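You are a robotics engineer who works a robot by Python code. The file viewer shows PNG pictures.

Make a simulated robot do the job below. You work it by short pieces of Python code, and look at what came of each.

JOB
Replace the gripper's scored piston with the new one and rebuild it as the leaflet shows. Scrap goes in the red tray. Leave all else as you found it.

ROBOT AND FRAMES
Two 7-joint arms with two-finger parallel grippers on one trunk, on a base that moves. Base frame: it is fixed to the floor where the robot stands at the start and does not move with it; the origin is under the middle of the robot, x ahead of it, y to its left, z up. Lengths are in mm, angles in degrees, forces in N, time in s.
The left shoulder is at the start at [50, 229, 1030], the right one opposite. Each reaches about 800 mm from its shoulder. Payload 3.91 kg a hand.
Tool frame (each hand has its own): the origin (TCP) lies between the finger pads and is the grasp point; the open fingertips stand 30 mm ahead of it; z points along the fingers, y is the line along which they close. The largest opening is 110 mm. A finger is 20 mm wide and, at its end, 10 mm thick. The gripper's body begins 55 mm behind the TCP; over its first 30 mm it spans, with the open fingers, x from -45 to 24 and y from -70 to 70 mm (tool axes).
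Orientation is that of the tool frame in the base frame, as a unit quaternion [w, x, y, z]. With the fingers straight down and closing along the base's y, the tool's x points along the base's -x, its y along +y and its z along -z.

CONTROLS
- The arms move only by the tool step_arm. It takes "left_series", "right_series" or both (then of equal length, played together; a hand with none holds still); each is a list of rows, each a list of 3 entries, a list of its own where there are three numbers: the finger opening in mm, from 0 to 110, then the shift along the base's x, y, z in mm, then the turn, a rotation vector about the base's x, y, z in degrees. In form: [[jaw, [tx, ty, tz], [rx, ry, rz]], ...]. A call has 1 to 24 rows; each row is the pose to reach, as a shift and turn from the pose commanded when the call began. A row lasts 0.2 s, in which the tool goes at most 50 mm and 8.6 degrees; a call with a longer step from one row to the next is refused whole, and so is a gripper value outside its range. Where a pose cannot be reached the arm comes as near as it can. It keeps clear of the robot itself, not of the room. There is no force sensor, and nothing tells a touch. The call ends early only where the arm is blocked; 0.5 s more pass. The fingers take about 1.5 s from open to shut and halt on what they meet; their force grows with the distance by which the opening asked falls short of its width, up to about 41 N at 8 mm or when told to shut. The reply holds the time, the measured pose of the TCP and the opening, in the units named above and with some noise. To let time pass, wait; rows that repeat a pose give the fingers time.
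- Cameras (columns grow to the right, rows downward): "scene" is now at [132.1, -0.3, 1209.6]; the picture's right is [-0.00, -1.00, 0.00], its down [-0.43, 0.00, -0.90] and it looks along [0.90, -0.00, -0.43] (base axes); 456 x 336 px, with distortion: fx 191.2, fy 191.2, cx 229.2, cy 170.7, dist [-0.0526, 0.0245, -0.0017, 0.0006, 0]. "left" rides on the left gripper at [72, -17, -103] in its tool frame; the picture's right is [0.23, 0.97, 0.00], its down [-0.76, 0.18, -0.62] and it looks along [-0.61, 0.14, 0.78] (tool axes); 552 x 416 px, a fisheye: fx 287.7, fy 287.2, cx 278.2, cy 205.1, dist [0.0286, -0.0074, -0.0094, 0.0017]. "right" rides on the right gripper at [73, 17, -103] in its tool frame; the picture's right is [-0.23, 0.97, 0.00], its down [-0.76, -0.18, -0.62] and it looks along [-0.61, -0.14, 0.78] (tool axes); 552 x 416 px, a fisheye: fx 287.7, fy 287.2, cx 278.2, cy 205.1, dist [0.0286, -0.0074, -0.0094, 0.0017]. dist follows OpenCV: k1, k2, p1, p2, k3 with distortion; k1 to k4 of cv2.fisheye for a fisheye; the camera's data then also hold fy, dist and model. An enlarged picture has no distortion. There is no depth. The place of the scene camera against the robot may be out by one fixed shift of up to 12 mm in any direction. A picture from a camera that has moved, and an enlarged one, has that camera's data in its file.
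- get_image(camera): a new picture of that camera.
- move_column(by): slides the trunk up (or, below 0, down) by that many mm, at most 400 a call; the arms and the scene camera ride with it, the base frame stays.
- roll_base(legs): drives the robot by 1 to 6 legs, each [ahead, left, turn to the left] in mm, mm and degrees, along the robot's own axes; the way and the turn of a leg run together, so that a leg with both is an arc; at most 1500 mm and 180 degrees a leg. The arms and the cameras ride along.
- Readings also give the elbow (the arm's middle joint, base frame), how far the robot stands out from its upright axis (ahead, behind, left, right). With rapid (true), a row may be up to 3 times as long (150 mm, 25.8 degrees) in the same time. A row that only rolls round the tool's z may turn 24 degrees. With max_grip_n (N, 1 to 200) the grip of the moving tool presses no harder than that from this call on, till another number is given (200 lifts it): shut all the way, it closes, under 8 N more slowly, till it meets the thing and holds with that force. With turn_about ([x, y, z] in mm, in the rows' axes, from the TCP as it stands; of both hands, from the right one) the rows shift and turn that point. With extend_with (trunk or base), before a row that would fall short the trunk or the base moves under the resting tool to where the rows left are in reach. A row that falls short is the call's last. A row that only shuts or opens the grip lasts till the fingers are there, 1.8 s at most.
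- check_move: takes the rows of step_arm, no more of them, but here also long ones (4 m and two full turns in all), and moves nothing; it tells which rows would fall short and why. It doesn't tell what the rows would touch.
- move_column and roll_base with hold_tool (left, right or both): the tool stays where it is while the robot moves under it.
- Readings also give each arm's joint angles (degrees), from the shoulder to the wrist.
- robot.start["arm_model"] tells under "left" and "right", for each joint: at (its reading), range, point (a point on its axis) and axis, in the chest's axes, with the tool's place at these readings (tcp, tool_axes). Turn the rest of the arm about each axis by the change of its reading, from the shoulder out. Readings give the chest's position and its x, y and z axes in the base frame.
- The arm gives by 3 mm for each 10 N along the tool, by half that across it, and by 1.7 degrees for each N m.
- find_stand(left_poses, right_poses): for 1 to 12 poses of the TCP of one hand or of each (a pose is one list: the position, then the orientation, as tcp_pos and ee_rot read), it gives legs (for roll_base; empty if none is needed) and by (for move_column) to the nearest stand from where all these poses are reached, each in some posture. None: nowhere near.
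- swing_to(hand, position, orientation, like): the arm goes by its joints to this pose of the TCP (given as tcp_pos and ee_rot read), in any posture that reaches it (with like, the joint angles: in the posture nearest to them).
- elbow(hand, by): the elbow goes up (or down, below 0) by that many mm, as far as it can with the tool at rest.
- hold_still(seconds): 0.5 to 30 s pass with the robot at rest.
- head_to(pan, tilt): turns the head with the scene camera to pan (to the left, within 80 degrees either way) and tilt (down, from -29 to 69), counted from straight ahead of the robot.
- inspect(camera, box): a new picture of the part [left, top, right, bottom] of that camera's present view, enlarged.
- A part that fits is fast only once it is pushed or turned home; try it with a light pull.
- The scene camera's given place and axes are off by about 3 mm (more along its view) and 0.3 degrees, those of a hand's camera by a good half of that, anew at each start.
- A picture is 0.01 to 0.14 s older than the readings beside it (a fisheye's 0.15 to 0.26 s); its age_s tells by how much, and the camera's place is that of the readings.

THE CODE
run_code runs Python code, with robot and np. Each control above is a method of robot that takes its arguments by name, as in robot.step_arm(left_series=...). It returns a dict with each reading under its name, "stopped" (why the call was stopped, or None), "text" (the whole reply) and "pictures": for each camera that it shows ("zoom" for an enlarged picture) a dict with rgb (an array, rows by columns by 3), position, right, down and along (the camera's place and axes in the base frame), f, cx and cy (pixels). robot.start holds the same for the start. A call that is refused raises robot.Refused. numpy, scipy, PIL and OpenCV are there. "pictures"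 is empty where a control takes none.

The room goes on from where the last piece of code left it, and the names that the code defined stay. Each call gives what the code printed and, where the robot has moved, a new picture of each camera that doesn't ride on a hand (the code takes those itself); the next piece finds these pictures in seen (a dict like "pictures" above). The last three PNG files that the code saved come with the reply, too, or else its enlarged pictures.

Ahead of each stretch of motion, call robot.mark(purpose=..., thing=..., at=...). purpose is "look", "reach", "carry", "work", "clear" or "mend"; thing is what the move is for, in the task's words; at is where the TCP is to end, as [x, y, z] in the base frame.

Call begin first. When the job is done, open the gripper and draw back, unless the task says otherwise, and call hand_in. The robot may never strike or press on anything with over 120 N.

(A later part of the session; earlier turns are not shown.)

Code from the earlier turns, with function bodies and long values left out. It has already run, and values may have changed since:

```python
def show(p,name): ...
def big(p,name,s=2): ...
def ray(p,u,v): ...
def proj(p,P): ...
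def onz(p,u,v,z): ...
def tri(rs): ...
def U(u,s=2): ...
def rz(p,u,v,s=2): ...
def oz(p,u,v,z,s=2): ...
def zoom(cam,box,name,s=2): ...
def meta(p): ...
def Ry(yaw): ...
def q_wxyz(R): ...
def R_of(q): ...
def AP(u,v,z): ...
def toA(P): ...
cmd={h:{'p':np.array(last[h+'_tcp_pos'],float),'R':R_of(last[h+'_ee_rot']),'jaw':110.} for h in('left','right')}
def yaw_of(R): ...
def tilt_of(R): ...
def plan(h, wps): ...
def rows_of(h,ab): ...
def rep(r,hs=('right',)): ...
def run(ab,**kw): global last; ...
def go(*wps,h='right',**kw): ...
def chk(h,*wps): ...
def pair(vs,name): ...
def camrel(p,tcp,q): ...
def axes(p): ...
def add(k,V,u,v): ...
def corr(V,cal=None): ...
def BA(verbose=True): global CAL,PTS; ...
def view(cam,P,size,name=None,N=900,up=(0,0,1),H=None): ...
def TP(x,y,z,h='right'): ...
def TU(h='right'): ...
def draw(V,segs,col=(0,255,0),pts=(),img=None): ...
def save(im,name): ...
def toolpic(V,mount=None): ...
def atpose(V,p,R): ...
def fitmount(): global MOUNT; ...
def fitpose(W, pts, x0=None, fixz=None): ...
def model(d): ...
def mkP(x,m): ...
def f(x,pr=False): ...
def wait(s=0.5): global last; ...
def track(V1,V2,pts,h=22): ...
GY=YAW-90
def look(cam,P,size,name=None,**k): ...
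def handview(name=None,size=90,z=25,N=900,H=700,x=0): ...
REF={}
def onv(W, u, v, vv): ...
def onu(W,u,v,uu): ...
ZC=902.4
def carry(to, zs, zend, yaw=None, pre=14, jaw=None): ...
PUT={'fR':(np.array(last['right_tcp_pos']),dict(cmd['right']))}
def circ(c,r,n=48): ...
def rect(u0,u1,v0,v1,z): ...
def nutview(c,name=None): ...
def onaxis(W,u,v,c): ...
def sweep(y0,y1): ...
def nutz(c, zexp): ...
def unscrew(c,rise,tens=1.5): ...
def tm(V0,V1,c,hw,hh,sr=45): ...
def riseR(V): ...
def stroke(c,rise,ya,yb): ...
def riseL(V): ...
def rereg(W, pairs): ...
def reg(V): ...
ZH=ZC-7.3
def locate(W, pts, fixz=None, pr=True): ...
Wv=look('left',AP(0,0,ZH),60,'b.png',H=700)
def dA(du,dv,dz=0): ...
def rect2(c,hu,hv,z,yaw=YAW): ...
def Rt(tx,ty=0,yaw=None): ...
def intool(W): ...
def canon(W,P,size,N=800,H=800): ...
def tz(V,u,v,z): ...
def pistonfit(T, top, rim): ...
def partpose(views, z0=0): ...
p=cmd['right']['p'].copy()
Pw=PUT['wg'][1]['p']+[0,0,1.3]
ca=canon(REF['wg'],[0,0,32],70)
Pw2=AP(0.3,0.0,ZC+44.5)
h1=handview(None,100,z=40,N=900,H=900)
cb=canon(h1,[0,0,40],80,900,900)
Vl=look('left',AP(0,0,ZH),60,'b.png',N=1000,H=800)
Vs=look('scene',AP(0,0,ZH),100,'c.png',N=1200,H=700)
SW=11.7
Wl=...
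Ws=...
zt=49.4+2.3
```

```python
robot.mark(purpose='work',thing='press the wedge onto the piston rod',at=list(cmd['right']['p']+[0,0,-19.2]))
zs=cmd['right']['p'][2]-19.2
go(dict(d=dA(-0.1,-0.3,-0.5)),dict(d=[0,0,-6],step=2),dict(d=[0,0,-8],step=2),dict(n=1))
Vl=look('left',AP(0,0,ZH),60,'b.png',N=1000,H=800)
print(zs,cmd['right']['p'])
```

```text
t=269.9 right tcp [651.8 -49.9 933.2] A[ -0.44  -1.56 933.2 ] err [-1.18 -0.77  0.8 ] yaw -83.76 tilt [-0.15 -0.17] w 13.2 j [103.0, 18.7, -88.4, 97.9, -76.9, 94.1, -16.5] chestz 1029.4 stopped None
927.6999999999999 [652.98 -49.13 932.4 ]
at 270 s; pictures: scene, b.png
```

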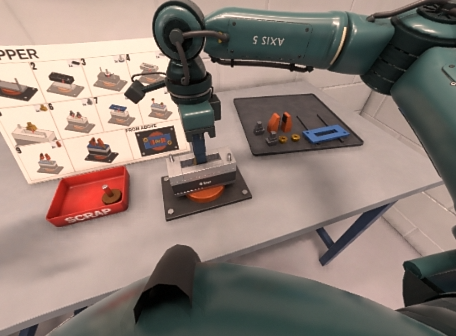

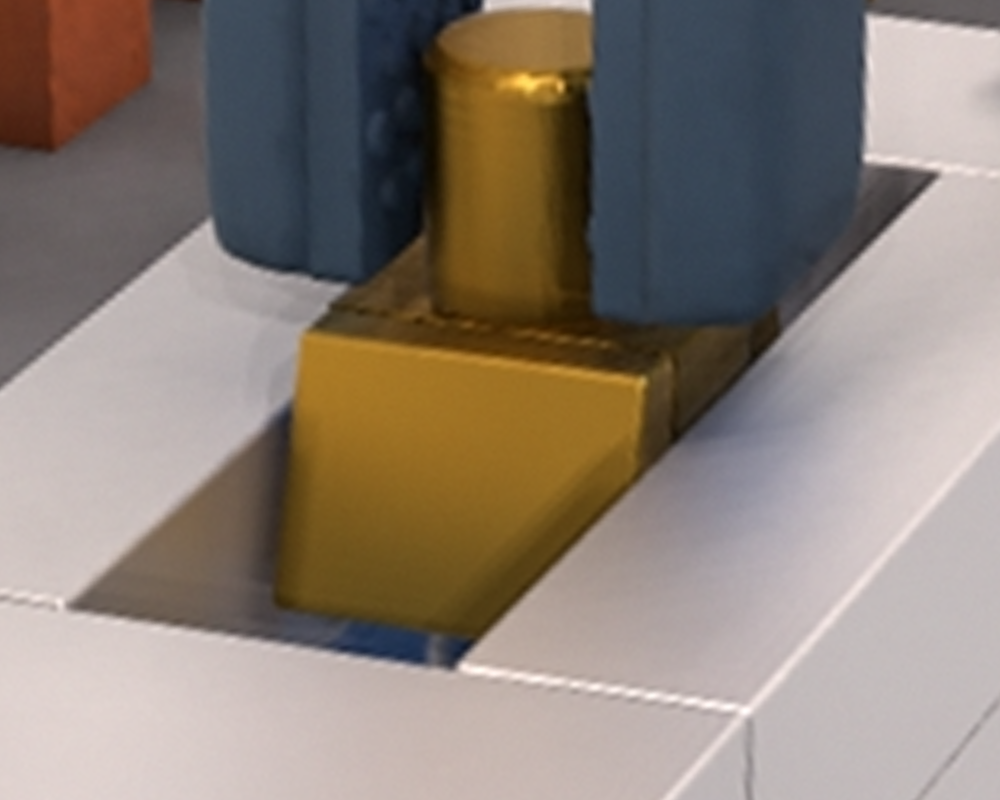

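```python
Va=Vl
go(dict(d=[0,0,-3],step=1.5),dict(n=2))
Vl=look('left',AP(0,0,ZH),60,'b.png',N=1000,H=800)
print(tm(Va,Vl,(330,345),50,40,sr=120),tm(Va,Vl,(749,716),50,40))
```

```text
t=270.8 right tcp [652.1 -49.  928.3] A[  0.43  -1.16 928.3 ] err [-0.88  0.13 -1.1 ] yaw -83.76 tilt [-0.15 -0.17] w 13.2 j [102.7, 18.7, -88.6, 98.1, -77.2, 93.8, -16.4] chestz 1029.4 stopped None
(array([-104.8 ,   -3.83], dtype=float32), 0.8435072302818298) (array([ 0.22, -0.19], dtype=float32), 0.9799491167068481)
at 271 s; pictures: scene, b.png
```

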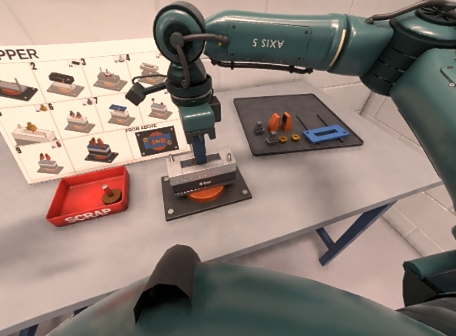

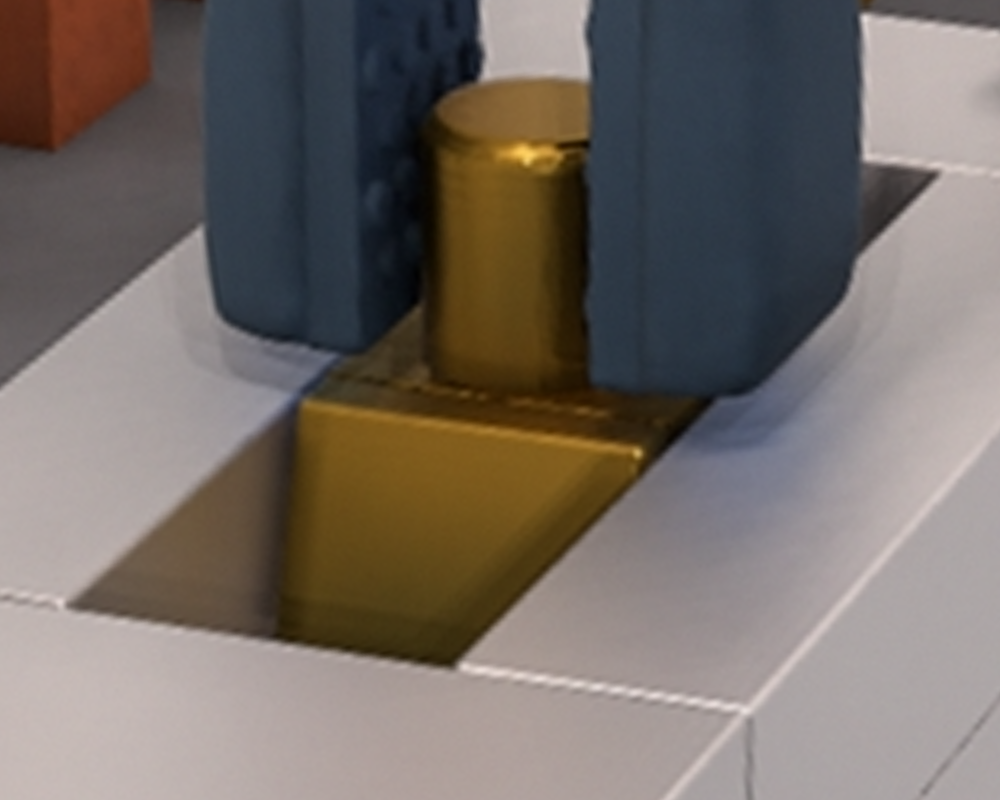

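```python
go(dict(d=[0,0,-8],step=2),dict(n=2))
Vl=look('left',AP(0,0,ZH),60,None,H=700); pair([Wv,Vl],'b.png')
h1=handview(None,100,z=28,N=900,H=900); ca=canon(REF['wg'],[0,0,32],80); cb=canon(h1,[0,0,32],80); pair([ca,cb],'a.png')
```

```text
t=272.1 right tcp [653.1 -48.2 927.3] A[  1.12  -0.08 927.3 ] err [0.12 0.93 5.9 ] yaw -83.76 tilt [ 0.01 -0.16] w 13.2 j [102.4, 18.7, -88.8, 98.1, -77.6, 93.5, -16.4] chestz 1028.6 stopped None
at 272 s; pictures: scene, b.png, a.png
```

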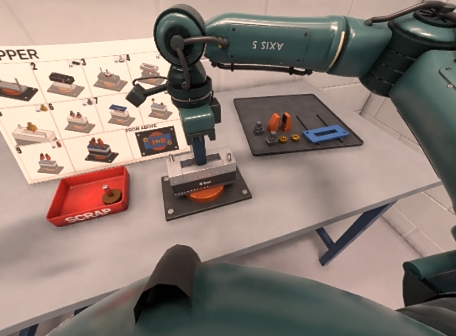

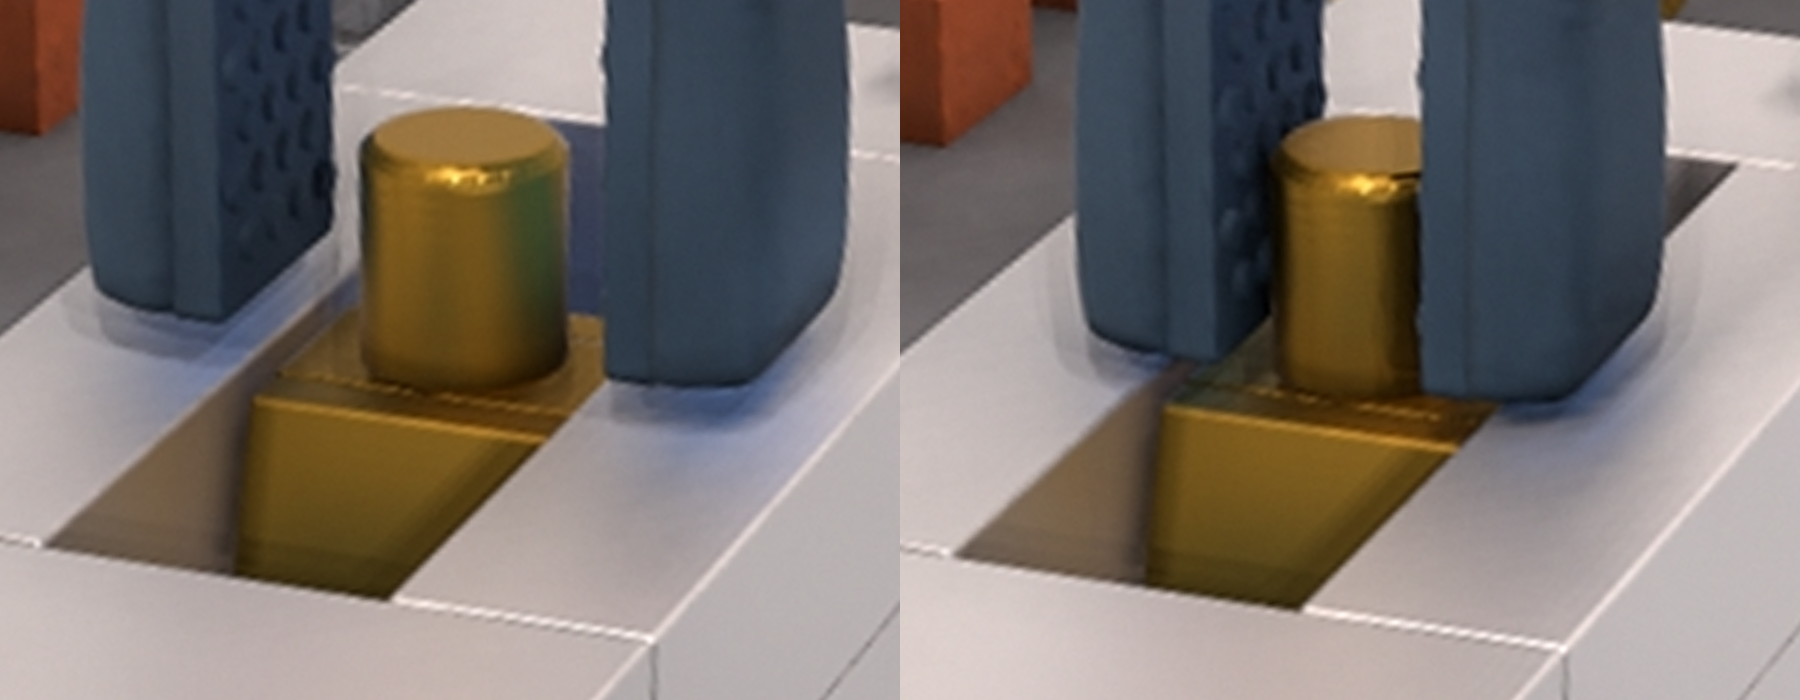

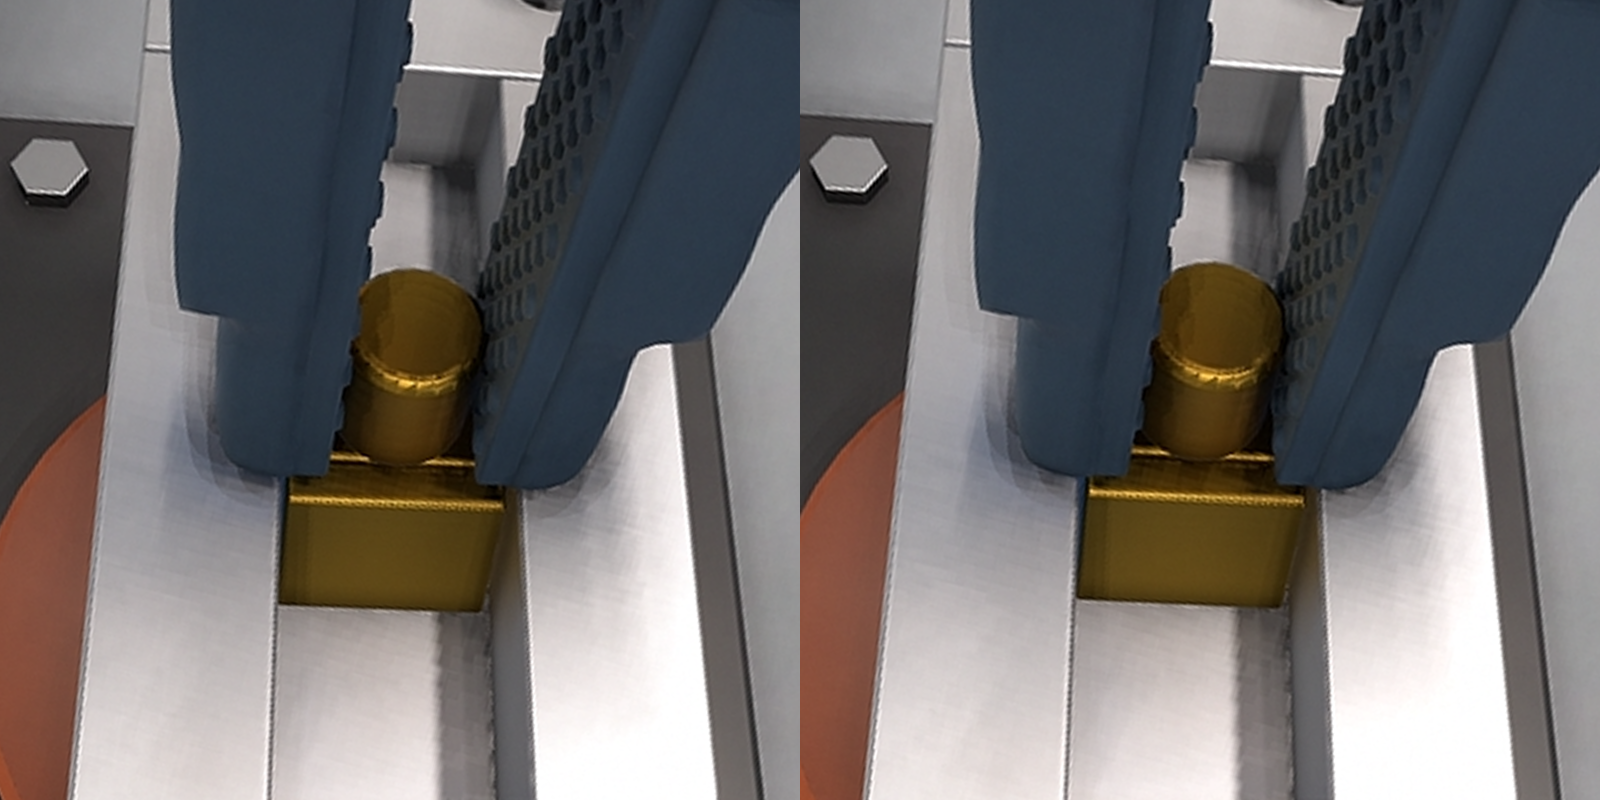

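```python
p=cmd['right']['p'].copy()
robot.mark(purpose='clear',thing='wedge',at=[p[0],p[1],955])
go(dict(d=[0,0,5.0],n=1),dict(jaw=25),dict(n=1),dict(d=[0,0,28]))
Ps=PUT['sR'][1]['p']+[0,0,2.0]
robot.mark(purpose='reach',thing='right slider',at=list(Ps))
go(dict(p=[670,-72,970]),dict(p=[755,-220,950],jaw=24),dict(p=Ps+[-4,6,50]),dict(p=Ps+[0,0,26]),dict(p=Ps+[0,0,6]),dict(p=Ps),dict(n=2))
h1=handview(None,90,z=35,N=900,H=900)
ca=canon(REF['sR'],[0,0,32],70); cb=canon(h1,[0,0,32],70); pair([ca,cb],'a.png')
Vl=look('left',AP(0,0,ZH),60,None,H=700); pair([Wv,Vl],'b.png')
```

```text
t=273.6 right tcp [653.  -49.3 954.8] A[  0.03  -0.3  954.8 ] err [ 0.02 -0.17  0.4 ] yaw -83.76 tilt [ 0.01 -0.16] w 25.0 j [104.8, 18.4, -86.7, 96.5, -75.1, 96.2, -16.9] chestz 1028.4 stopped None
t=276.5 right tcp [ 784.  -271.3  862.8] A[-234.72  106.16  862.8 ] err [ 1.   0.7 -0.7] yaw -83.76 tilt [ 0.01 -0.16] w 25.0 j [94.5, 40.4, -92.6, 79.3, -86.8, 91.1, -57.4] chestz 1028.2 stopped None
at 276 s; pictures: scene, a.png, b.png
```

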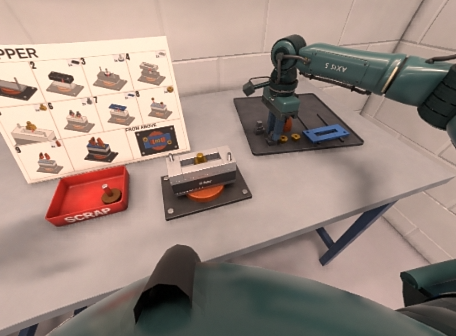

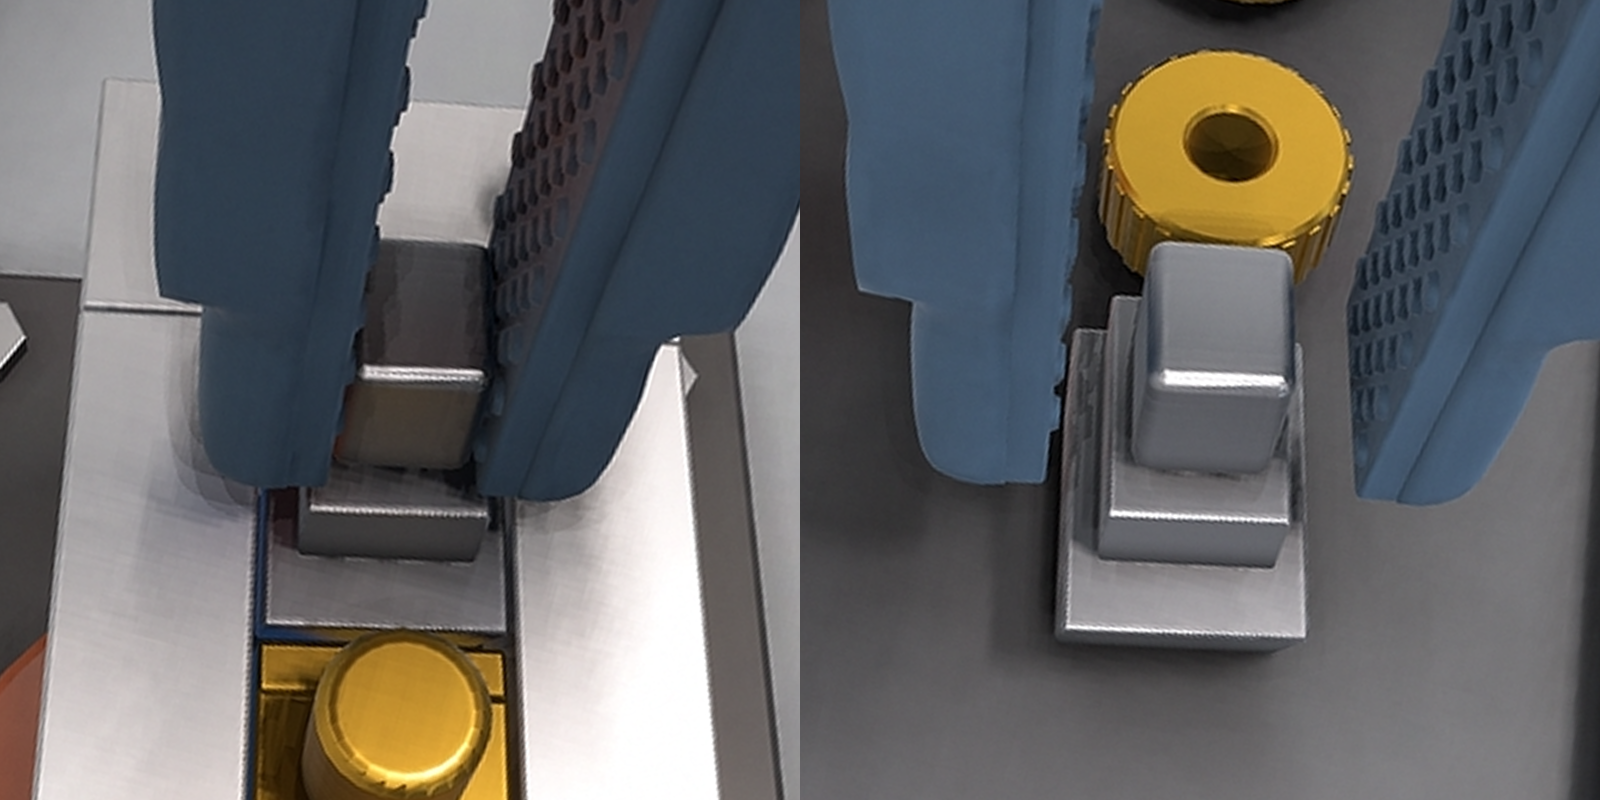

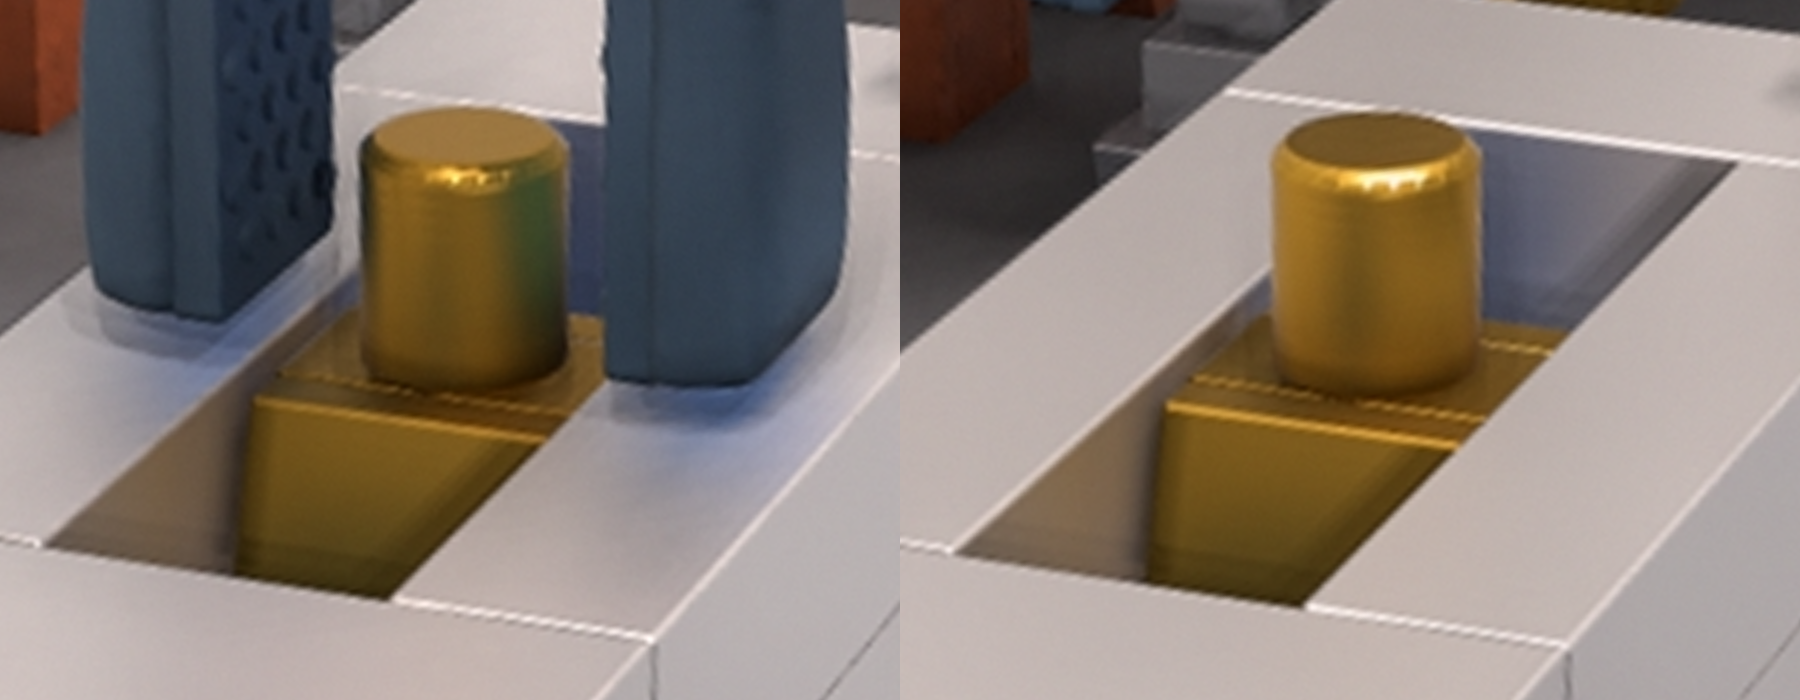

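```python
go(dict(jaw=0),dict(n=1))
Ps2=AP(-28.6,-0.2,ZC+55)
robot.mark(purpose='carry',thing='right slider into the housing',at=list(AP(-29.4,-0.2,ZC+33.5)))
go(dict(d=[0,0,10],step=5),dict(p=Ps+[-3,4,55]),dict(p=[745,-215,975]),dict(p=[675,-105,996]),dict(p=Ps2+[2,-2,24]),dict(p=Ps2+[0,0,5]),dict(p=Ps2),dict(n=2))
h1=handview(None,100,z=45,N=900,H=900); cb=canon(h1,[0,0,45],80,900,900); show(cb,'a.png')
Vl=look('left',AP(-20,0,ZH),70,'b.png',N=1000,H=800); Vs=look('scene',AP(0,0,ZH),100,'c.png',N=1200,H=700)
```

```text
t=277.4 right tcp [ 784.  -271.3  862.9] A[-234.72  106.16  862.9 ] err [ 1.   0.7 -0.6] yaw -83.76 tilt [ 0.01 -0.16] w 11.0 j [94.5, 40.4, -92.6, 79.3, -86.7, 91.1, -57.4] chestz 1028.2 stopped None
t=280.8 right tcp [656.1 -78.6 957.2] A[-29.43  -0.36 957.2 ] err [-0.07 -0.84 -0.2 ] yaw -83.76 tilt [ 0.01 -0.16] w 11.0 j [104.8, 23.3, -86.2, 99.2, -75.0, 97.3, -19.0] chestz 1028.7 stopped None
at 281 s; pictures: scene, a.png, b.png, c.png
```

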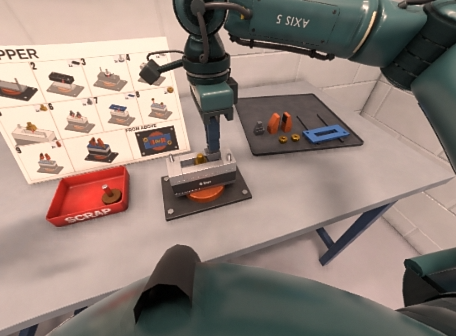

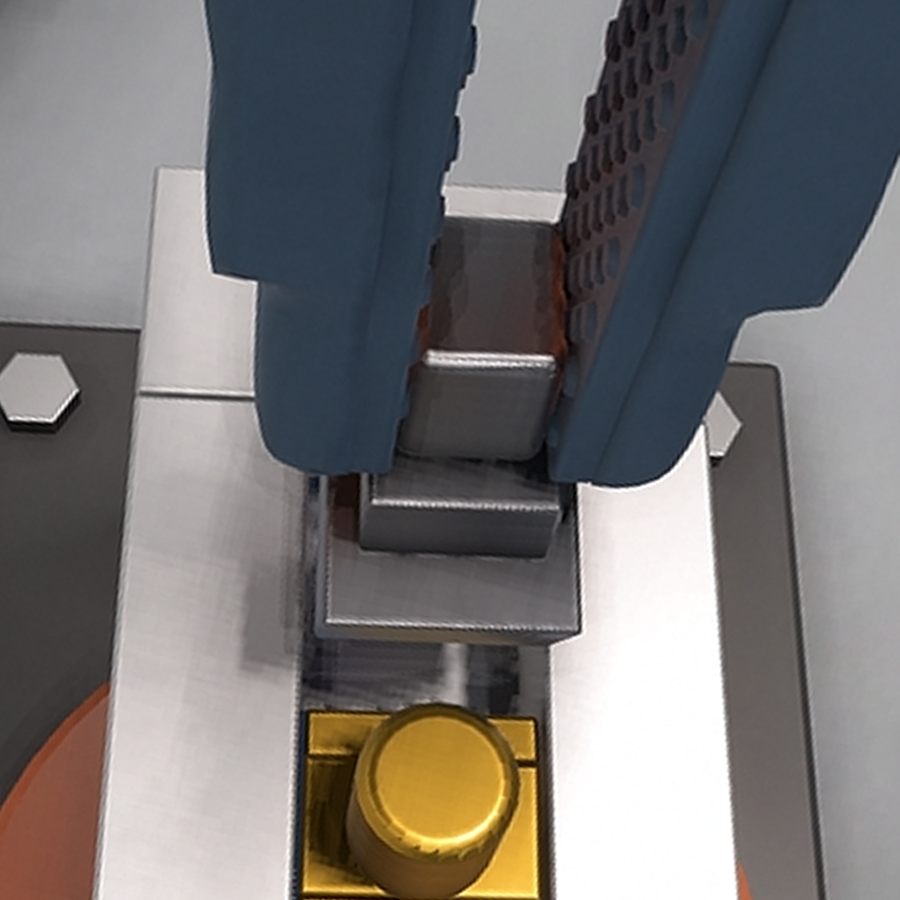

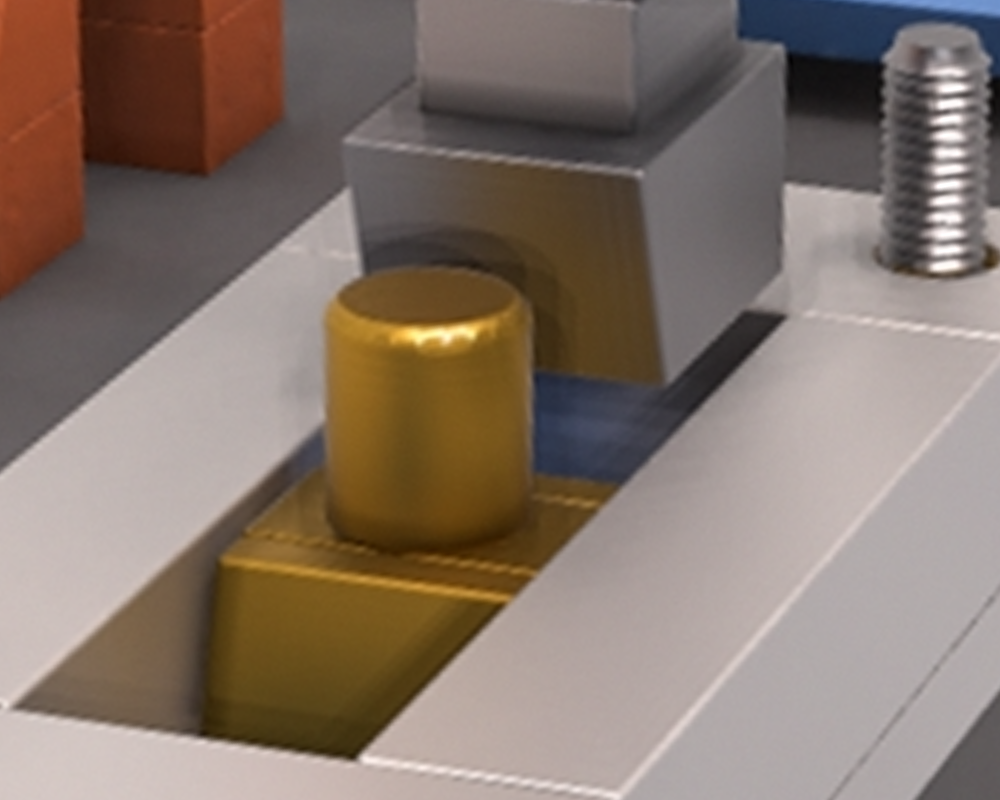

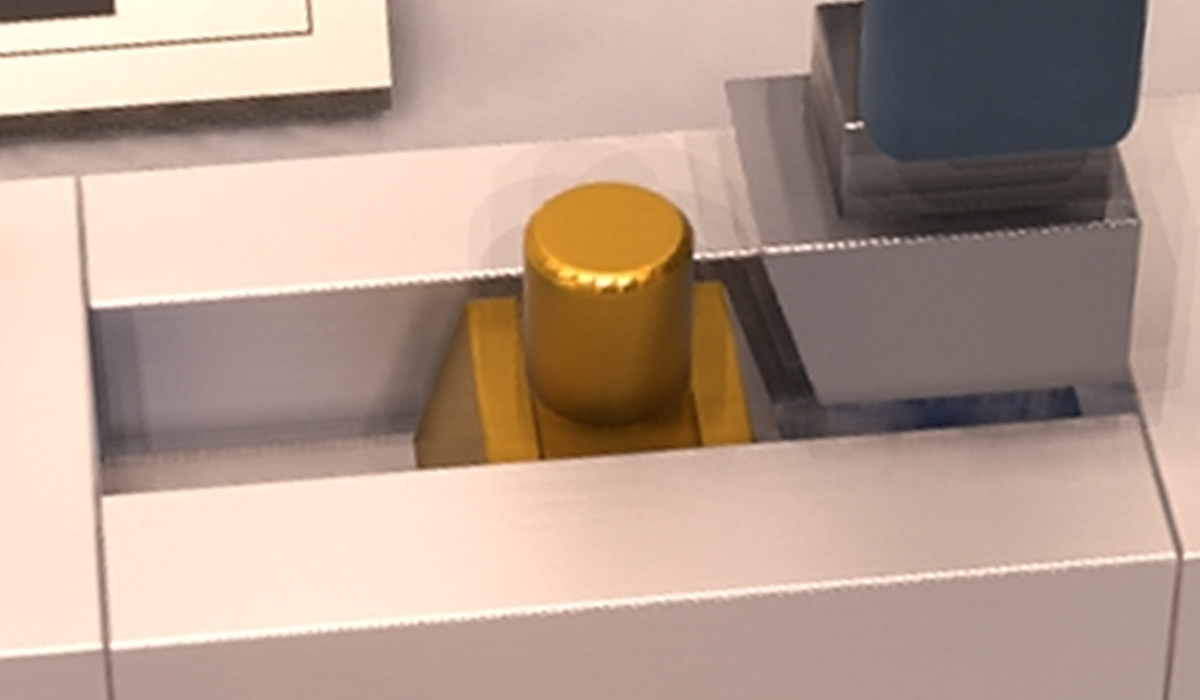

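```python
Wl=rereg(Vl,[(AP(-41.8,-SW,ZH),(786,314)),(AP(41.8,SW,ZH),(8,707)),(AP(41.8,-SW,ZH),(356,759))])
Ws=rereg(Vs,[(AP(-41.8,-28.8,ZH),(1179,556)),(AP(41.8,-28.8,ZH),(107,649)),(AP(41.8,SW,ZH),(89,307)),(AP(41.8,-SW,ZH),(101,497)),(AP(-41.8,-SW,ZH),(1138,414))])
d=partpose([(Wl,[((-16,-11,-25.9),(665,385)),((-41,-11,-25.9),(781,269)),((-10.9,-11,-8.9),(641,177)),((-41,-11,-8.9),(785,46)),((-10.9,11,-8.9),(343,141))]),(Ws,[((-16,-11,-25.9),(818,405)),((-41,-11,-25.9),(1130,382)),((-10.9,-11,-8.9),(762,253)),((-41,-11,-8.9),(1139,221)),((-10.9,11,-8.9),(724,81))])],20)
zt=62.3
print([onz(cb,*uv,zt) for uv in((299,690),(551,690),(293,890),(555,890))],[onz(cb,*uv,42.5) for uv in((325,621),(581,631))])
```

```text
du,dv,dz,dyaw [-0.35 -0.63 22.28  0.17] res [ 0.1  0.1 -0.1  0.1  0.2 -0.1 -0.1  0.  -0.2 -0.1  0.3  0.1 -0.5 -0.
  0.1 -0.  -0.   0.2  0.2 -0.2]
[array([16.98, 12.1 , 62.3 ]), array([ 16.1, -11.5,  62.3]), array([35.46, 11.97, 62.3 ]), array([ 34.87, -11.41,  62.3 ])] [array([17.66, 10.67, 42.5 ]), array([ 17.65, -10.85,  42.5 ])]
at 281 s; pictures: none, as the robot has not moved
```

```python
robot.mark(purpose='work',thing='seat the right slider',at=list(cmd['right']['p']+[0,0,-22.3]))
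go(dict(d=dA(1.0,0.5,-0.7)),dict(d=[0,0,-8],step=2),dict(n=2))
Vl=look('left',AP(-20,0,ZH),70,'b.png',N=1000,H=800)
```

```text
t=282.3 right tcp [656.8 -77.2 949.2] A[-28.11   0.49 949.2 ] err [ 0.24 -0.49  0.5 ] yaw -83.76 tilt [ 0.01 -0.16] w 11.0 j [104.8, 23.3, -87.8, 99.4, -75.2, 95.8, -19.1] chestz 1028.2 stopped None
at 282 s; pictures: scene, b.png
```

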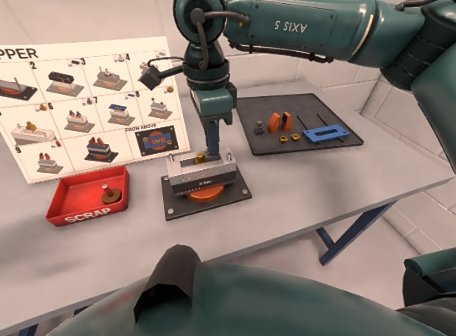

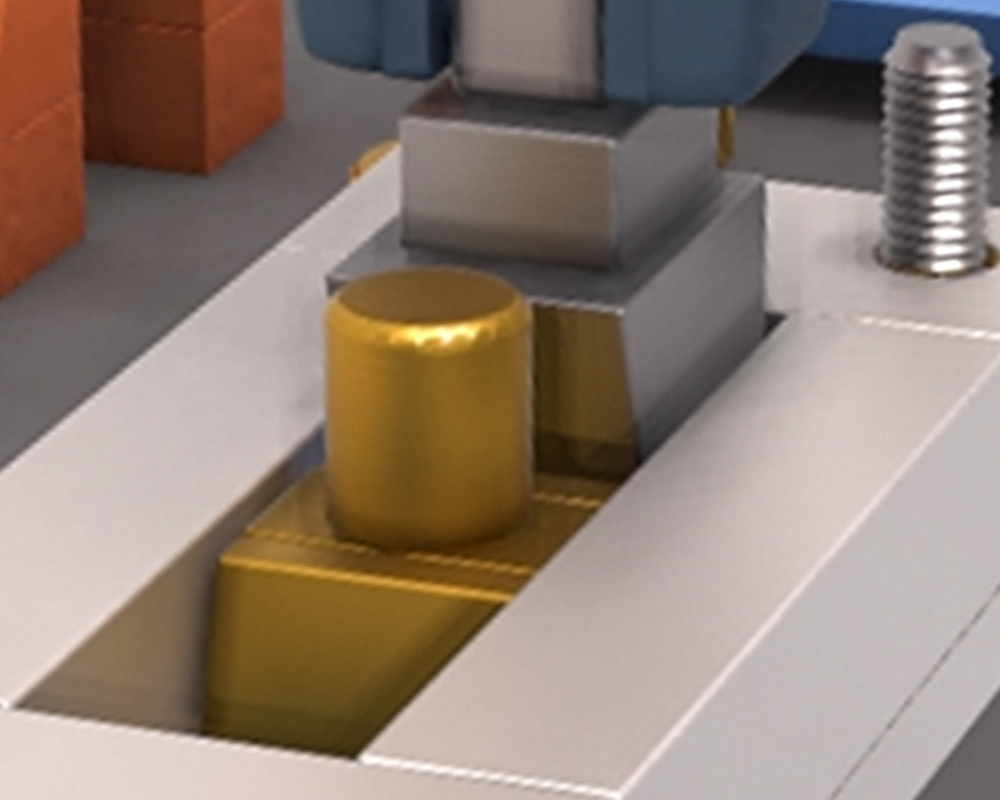

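```python
go(dict(d=dA(-0.7,-0.1,-7),step=4),dict(d=[0,0,-10.5],step=2.2),dict(n=2))
h1=handview(None,90,z=25,N=900,H=900)
ca=canon(REF['sR'],[0,0,32],80); cb=canon(h1,[0,0,32],80); pair([ca,cb],'a.png')
Vl=look('left',AP(-29,0,ZC+5),60,'b.png',H=700)
```

```text
t=284.2 right tcp [655.6 -79.  936.5] A[-29.78  -0.9  936.5 ] err [-0.93 -1.58  5.3 ] yaw -83.76 tilt [ 0.17 -0.15] w 11.0 j [103.6, 23.6, -88.4, 100.3, -76.5, 94.7, -18.8] chestz 1028.5 stopped None
at 284 s; pictures: scene, a.png, b.png
```

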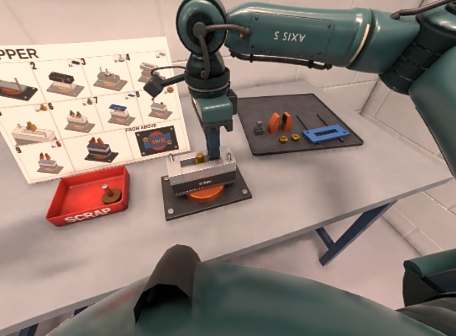

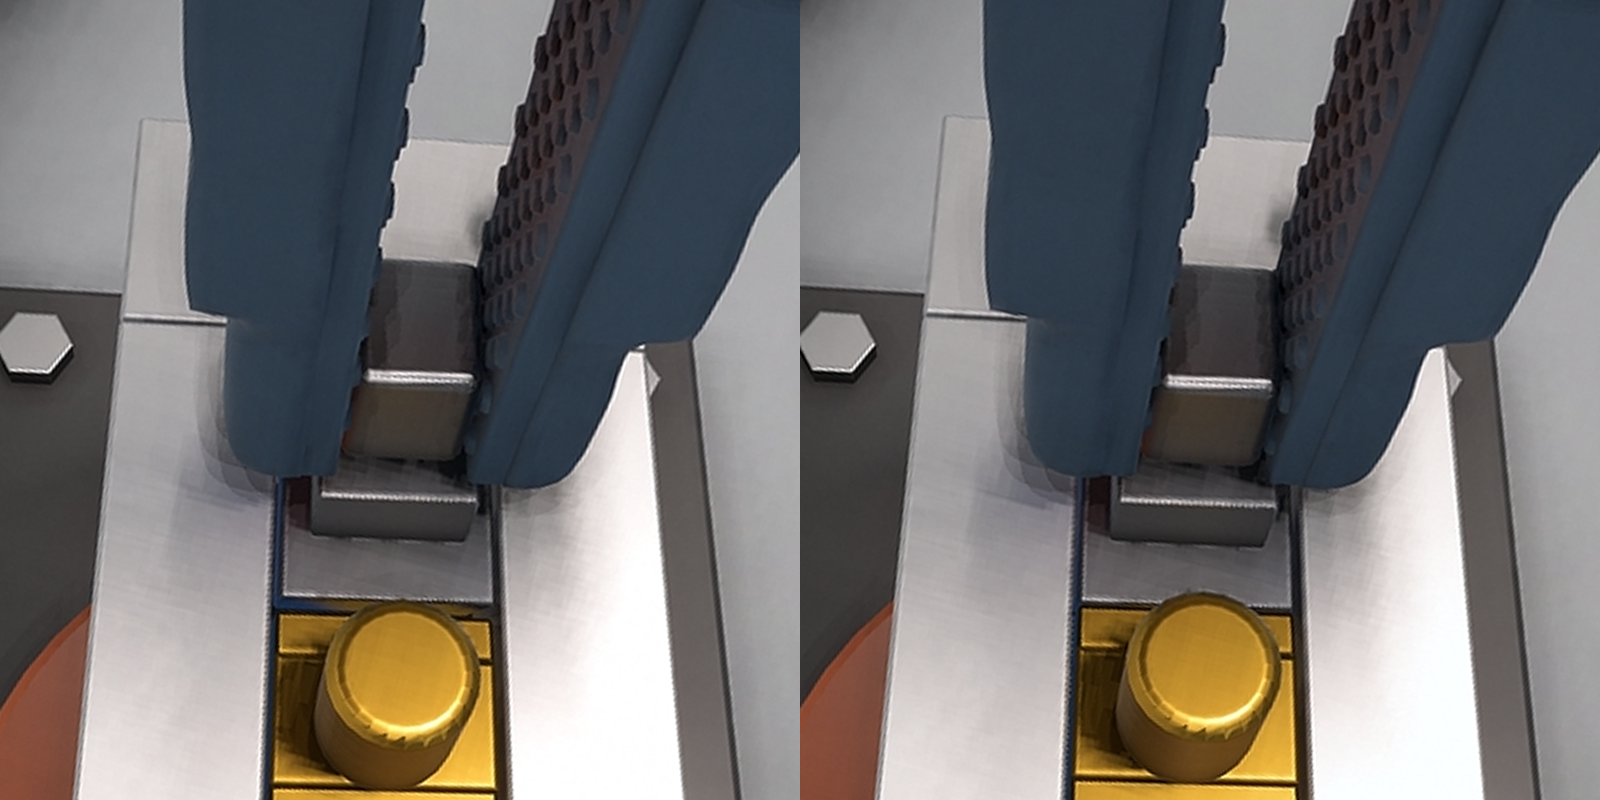

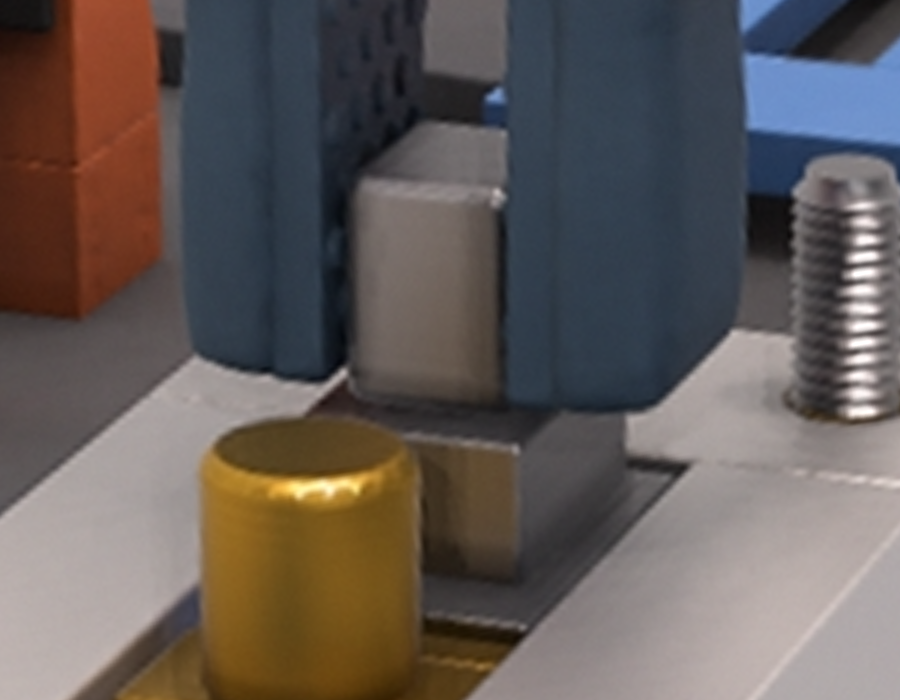

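```python
p=cmd['right']['p'].copy()
go(dict(d=dA(-0.7,-0.2,4.6),n=2),dict(n=1))
robot.mark(purpose='clear',thing='right slider',at=[p[0],p[1],960])
go(dict(jaw=24),dict(n=1),dict(d=[0,0,26]))
Ps=PUT['sL'][1]['p']+[0,0,1.7]
robot.mark(purpose='reach',thing='left slider',at=list(Ps))
go(dict(p=[678,-95,972]),dict(p=[805,-210,950]),dict(p=Ps+[-6,6,50]),dict(p=Ps+[0,0,26]),dict(p=Ps+[0,0,6]),dict(p=Ps),dict(n=2))
h1=handview(None,90,z=35,N=900,H=900)
ca=canon(REF['sL'],[0,0,32],70); cb=canon(h1,[0,0,32],70); pair([ca,cb],'a.png')
Vl=look('left',AP(-29,0,ZC+5),60,'b.png',H=700); Vs=look('scene',AP(0,0,ZH),100,'c.png',N=1200,H=700)
```

```text
t=285.0 right tcp [656.  -78.7 936.8] A[-29.52  -0.47 936.8 ] err [-0.41 -0.57  1.  ] yaw -83.76 tilt [ 0.09 -0.08] w 11.0 j [103.7, 23.8, -88.4, 100.5, -76.3, 94.7, -18.9] chestz 1027.9 stopped None
t=286.3 right tcp [655.  -77.7 961.2] A[-28.42  -1.35 961.2 ] err [-1.41  0.43 -0.6 ] yaw -83.76 tilt [0. 0.] w 24.3 j [105.8, 23.1, -86.6, 98.7, -74.1, 97.2, -19.2] chestz 1028.0 stopped None
t=289.2 right tcp [ 845.3 -249.6  861. ] A[-219.72  169.44  861.  ] err [ 0.3  0.4 -1.2] yaw -83.76 tilt [ 0.09 -0.08] w 24.3 j [93.3, 26.7, -91.9, 56.3, -87.4, 91.3, -66.7] chestz 1028.0 stopped None
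at 289 s; pictures: scene, a.png, b.png, c.png
```

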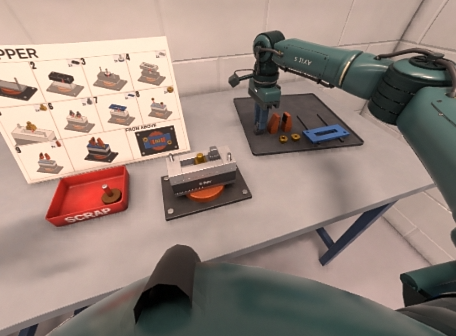

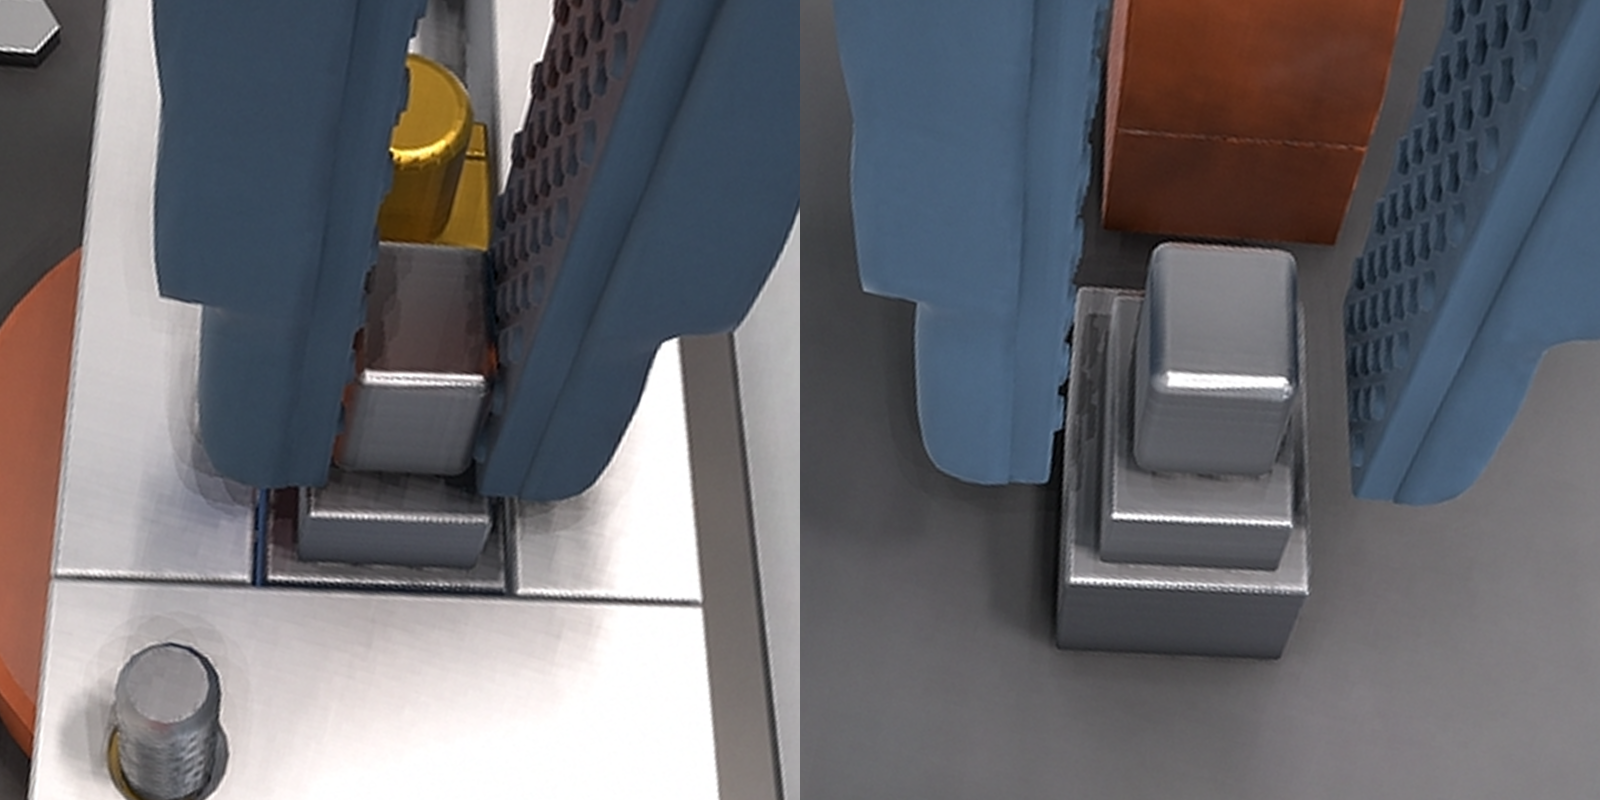

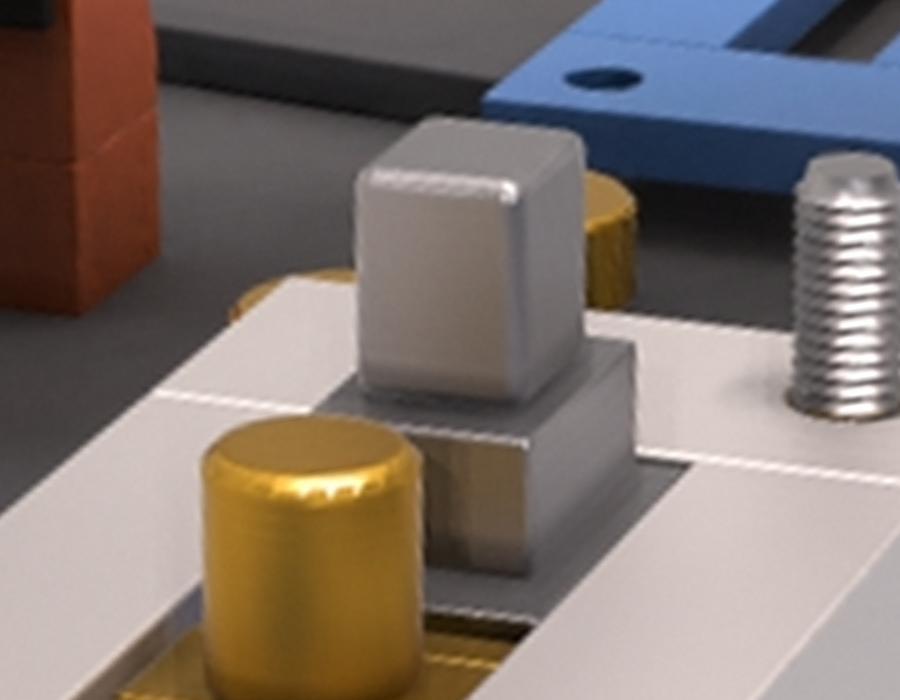

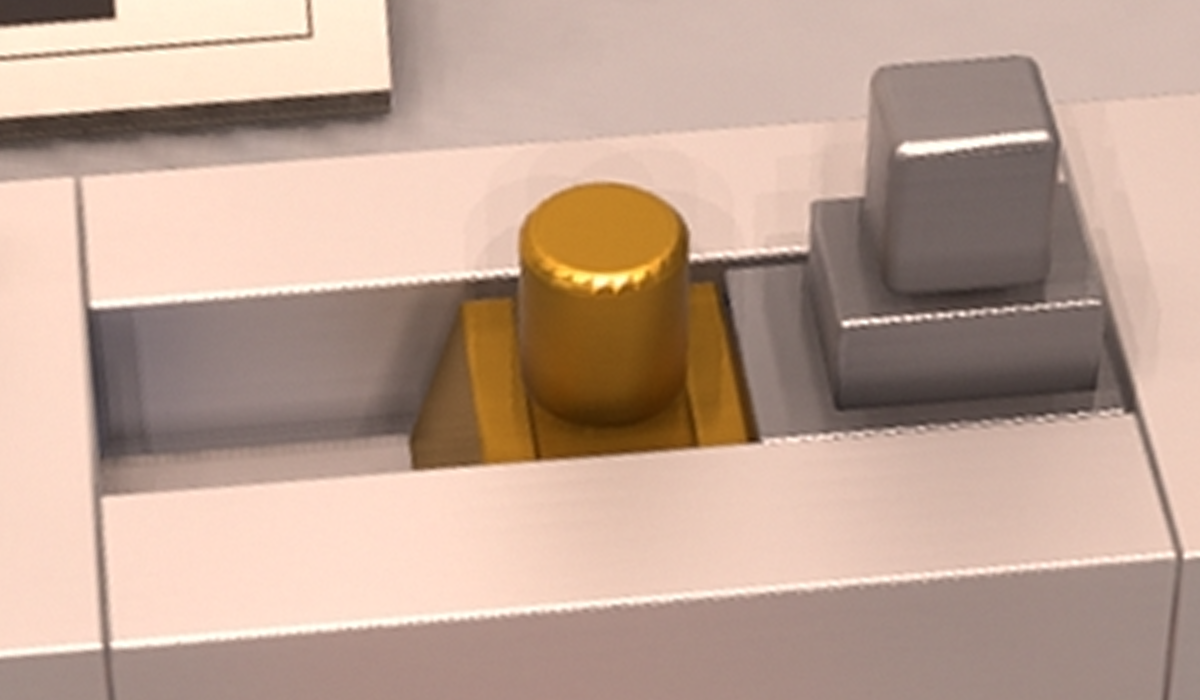

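```python
go(dict(jaw=0),dict(n=1))
Ps2=AP(27.9,0.0,ZC+54.5)
robot.mark(purpose='carry',thing='left slider into the housing',at=list(AP(28.6,0,ZC+33)))
go(dict(d=[0,0,10],step=5),dict(p=Ps+[-3,4,55]),dict(p=[790,-185,975]),dict(p=[680,-45,1000]),dict(p=Ps2+[4,-2,30]),dict(p=Ps2+[0,0,5]),dict(p=Ps2),dict(n=2))
h1=handview(None,100,z=45,N=900,H=900); cb=canon(h1,[0,0,45],80,900,900); show(cb,'a.png')
Vl=look('left',AP(20,0,ZH),70,'b.png',N=1000,H=800); Vs=look('scene',AP(0,0,ZH),100,'c.png',N=1200,H=700)
```

```text
t=290.1 right tcp [ 845.3 -249.5  861.1] A[-219.62  169.45  861.1 ] err [ 0.3  0.5 -1.1] yaw -83.76 tilt [ 0.09 -0.08] w 11.3 j [93.3, 26.7, -91.9, 56.3, -87.4, 91.3, -66.7] chestz 1028.0 stopped None
t=293.6 right tcp [650.2 -21.2 957.3] A[ 28.27  -0.07 957.3 ] err [-0.11  0.36  0.4 ] yaw -83.76 tilt [ 0.17 -0.15] w 0.0 j [105.4, 13.6, -87.0, 93.4, -74.7, 95.7, -15.4] chestz 1030.3 stopped None
at 294 s; pictures: scene, a.png, b.png, c.png
```

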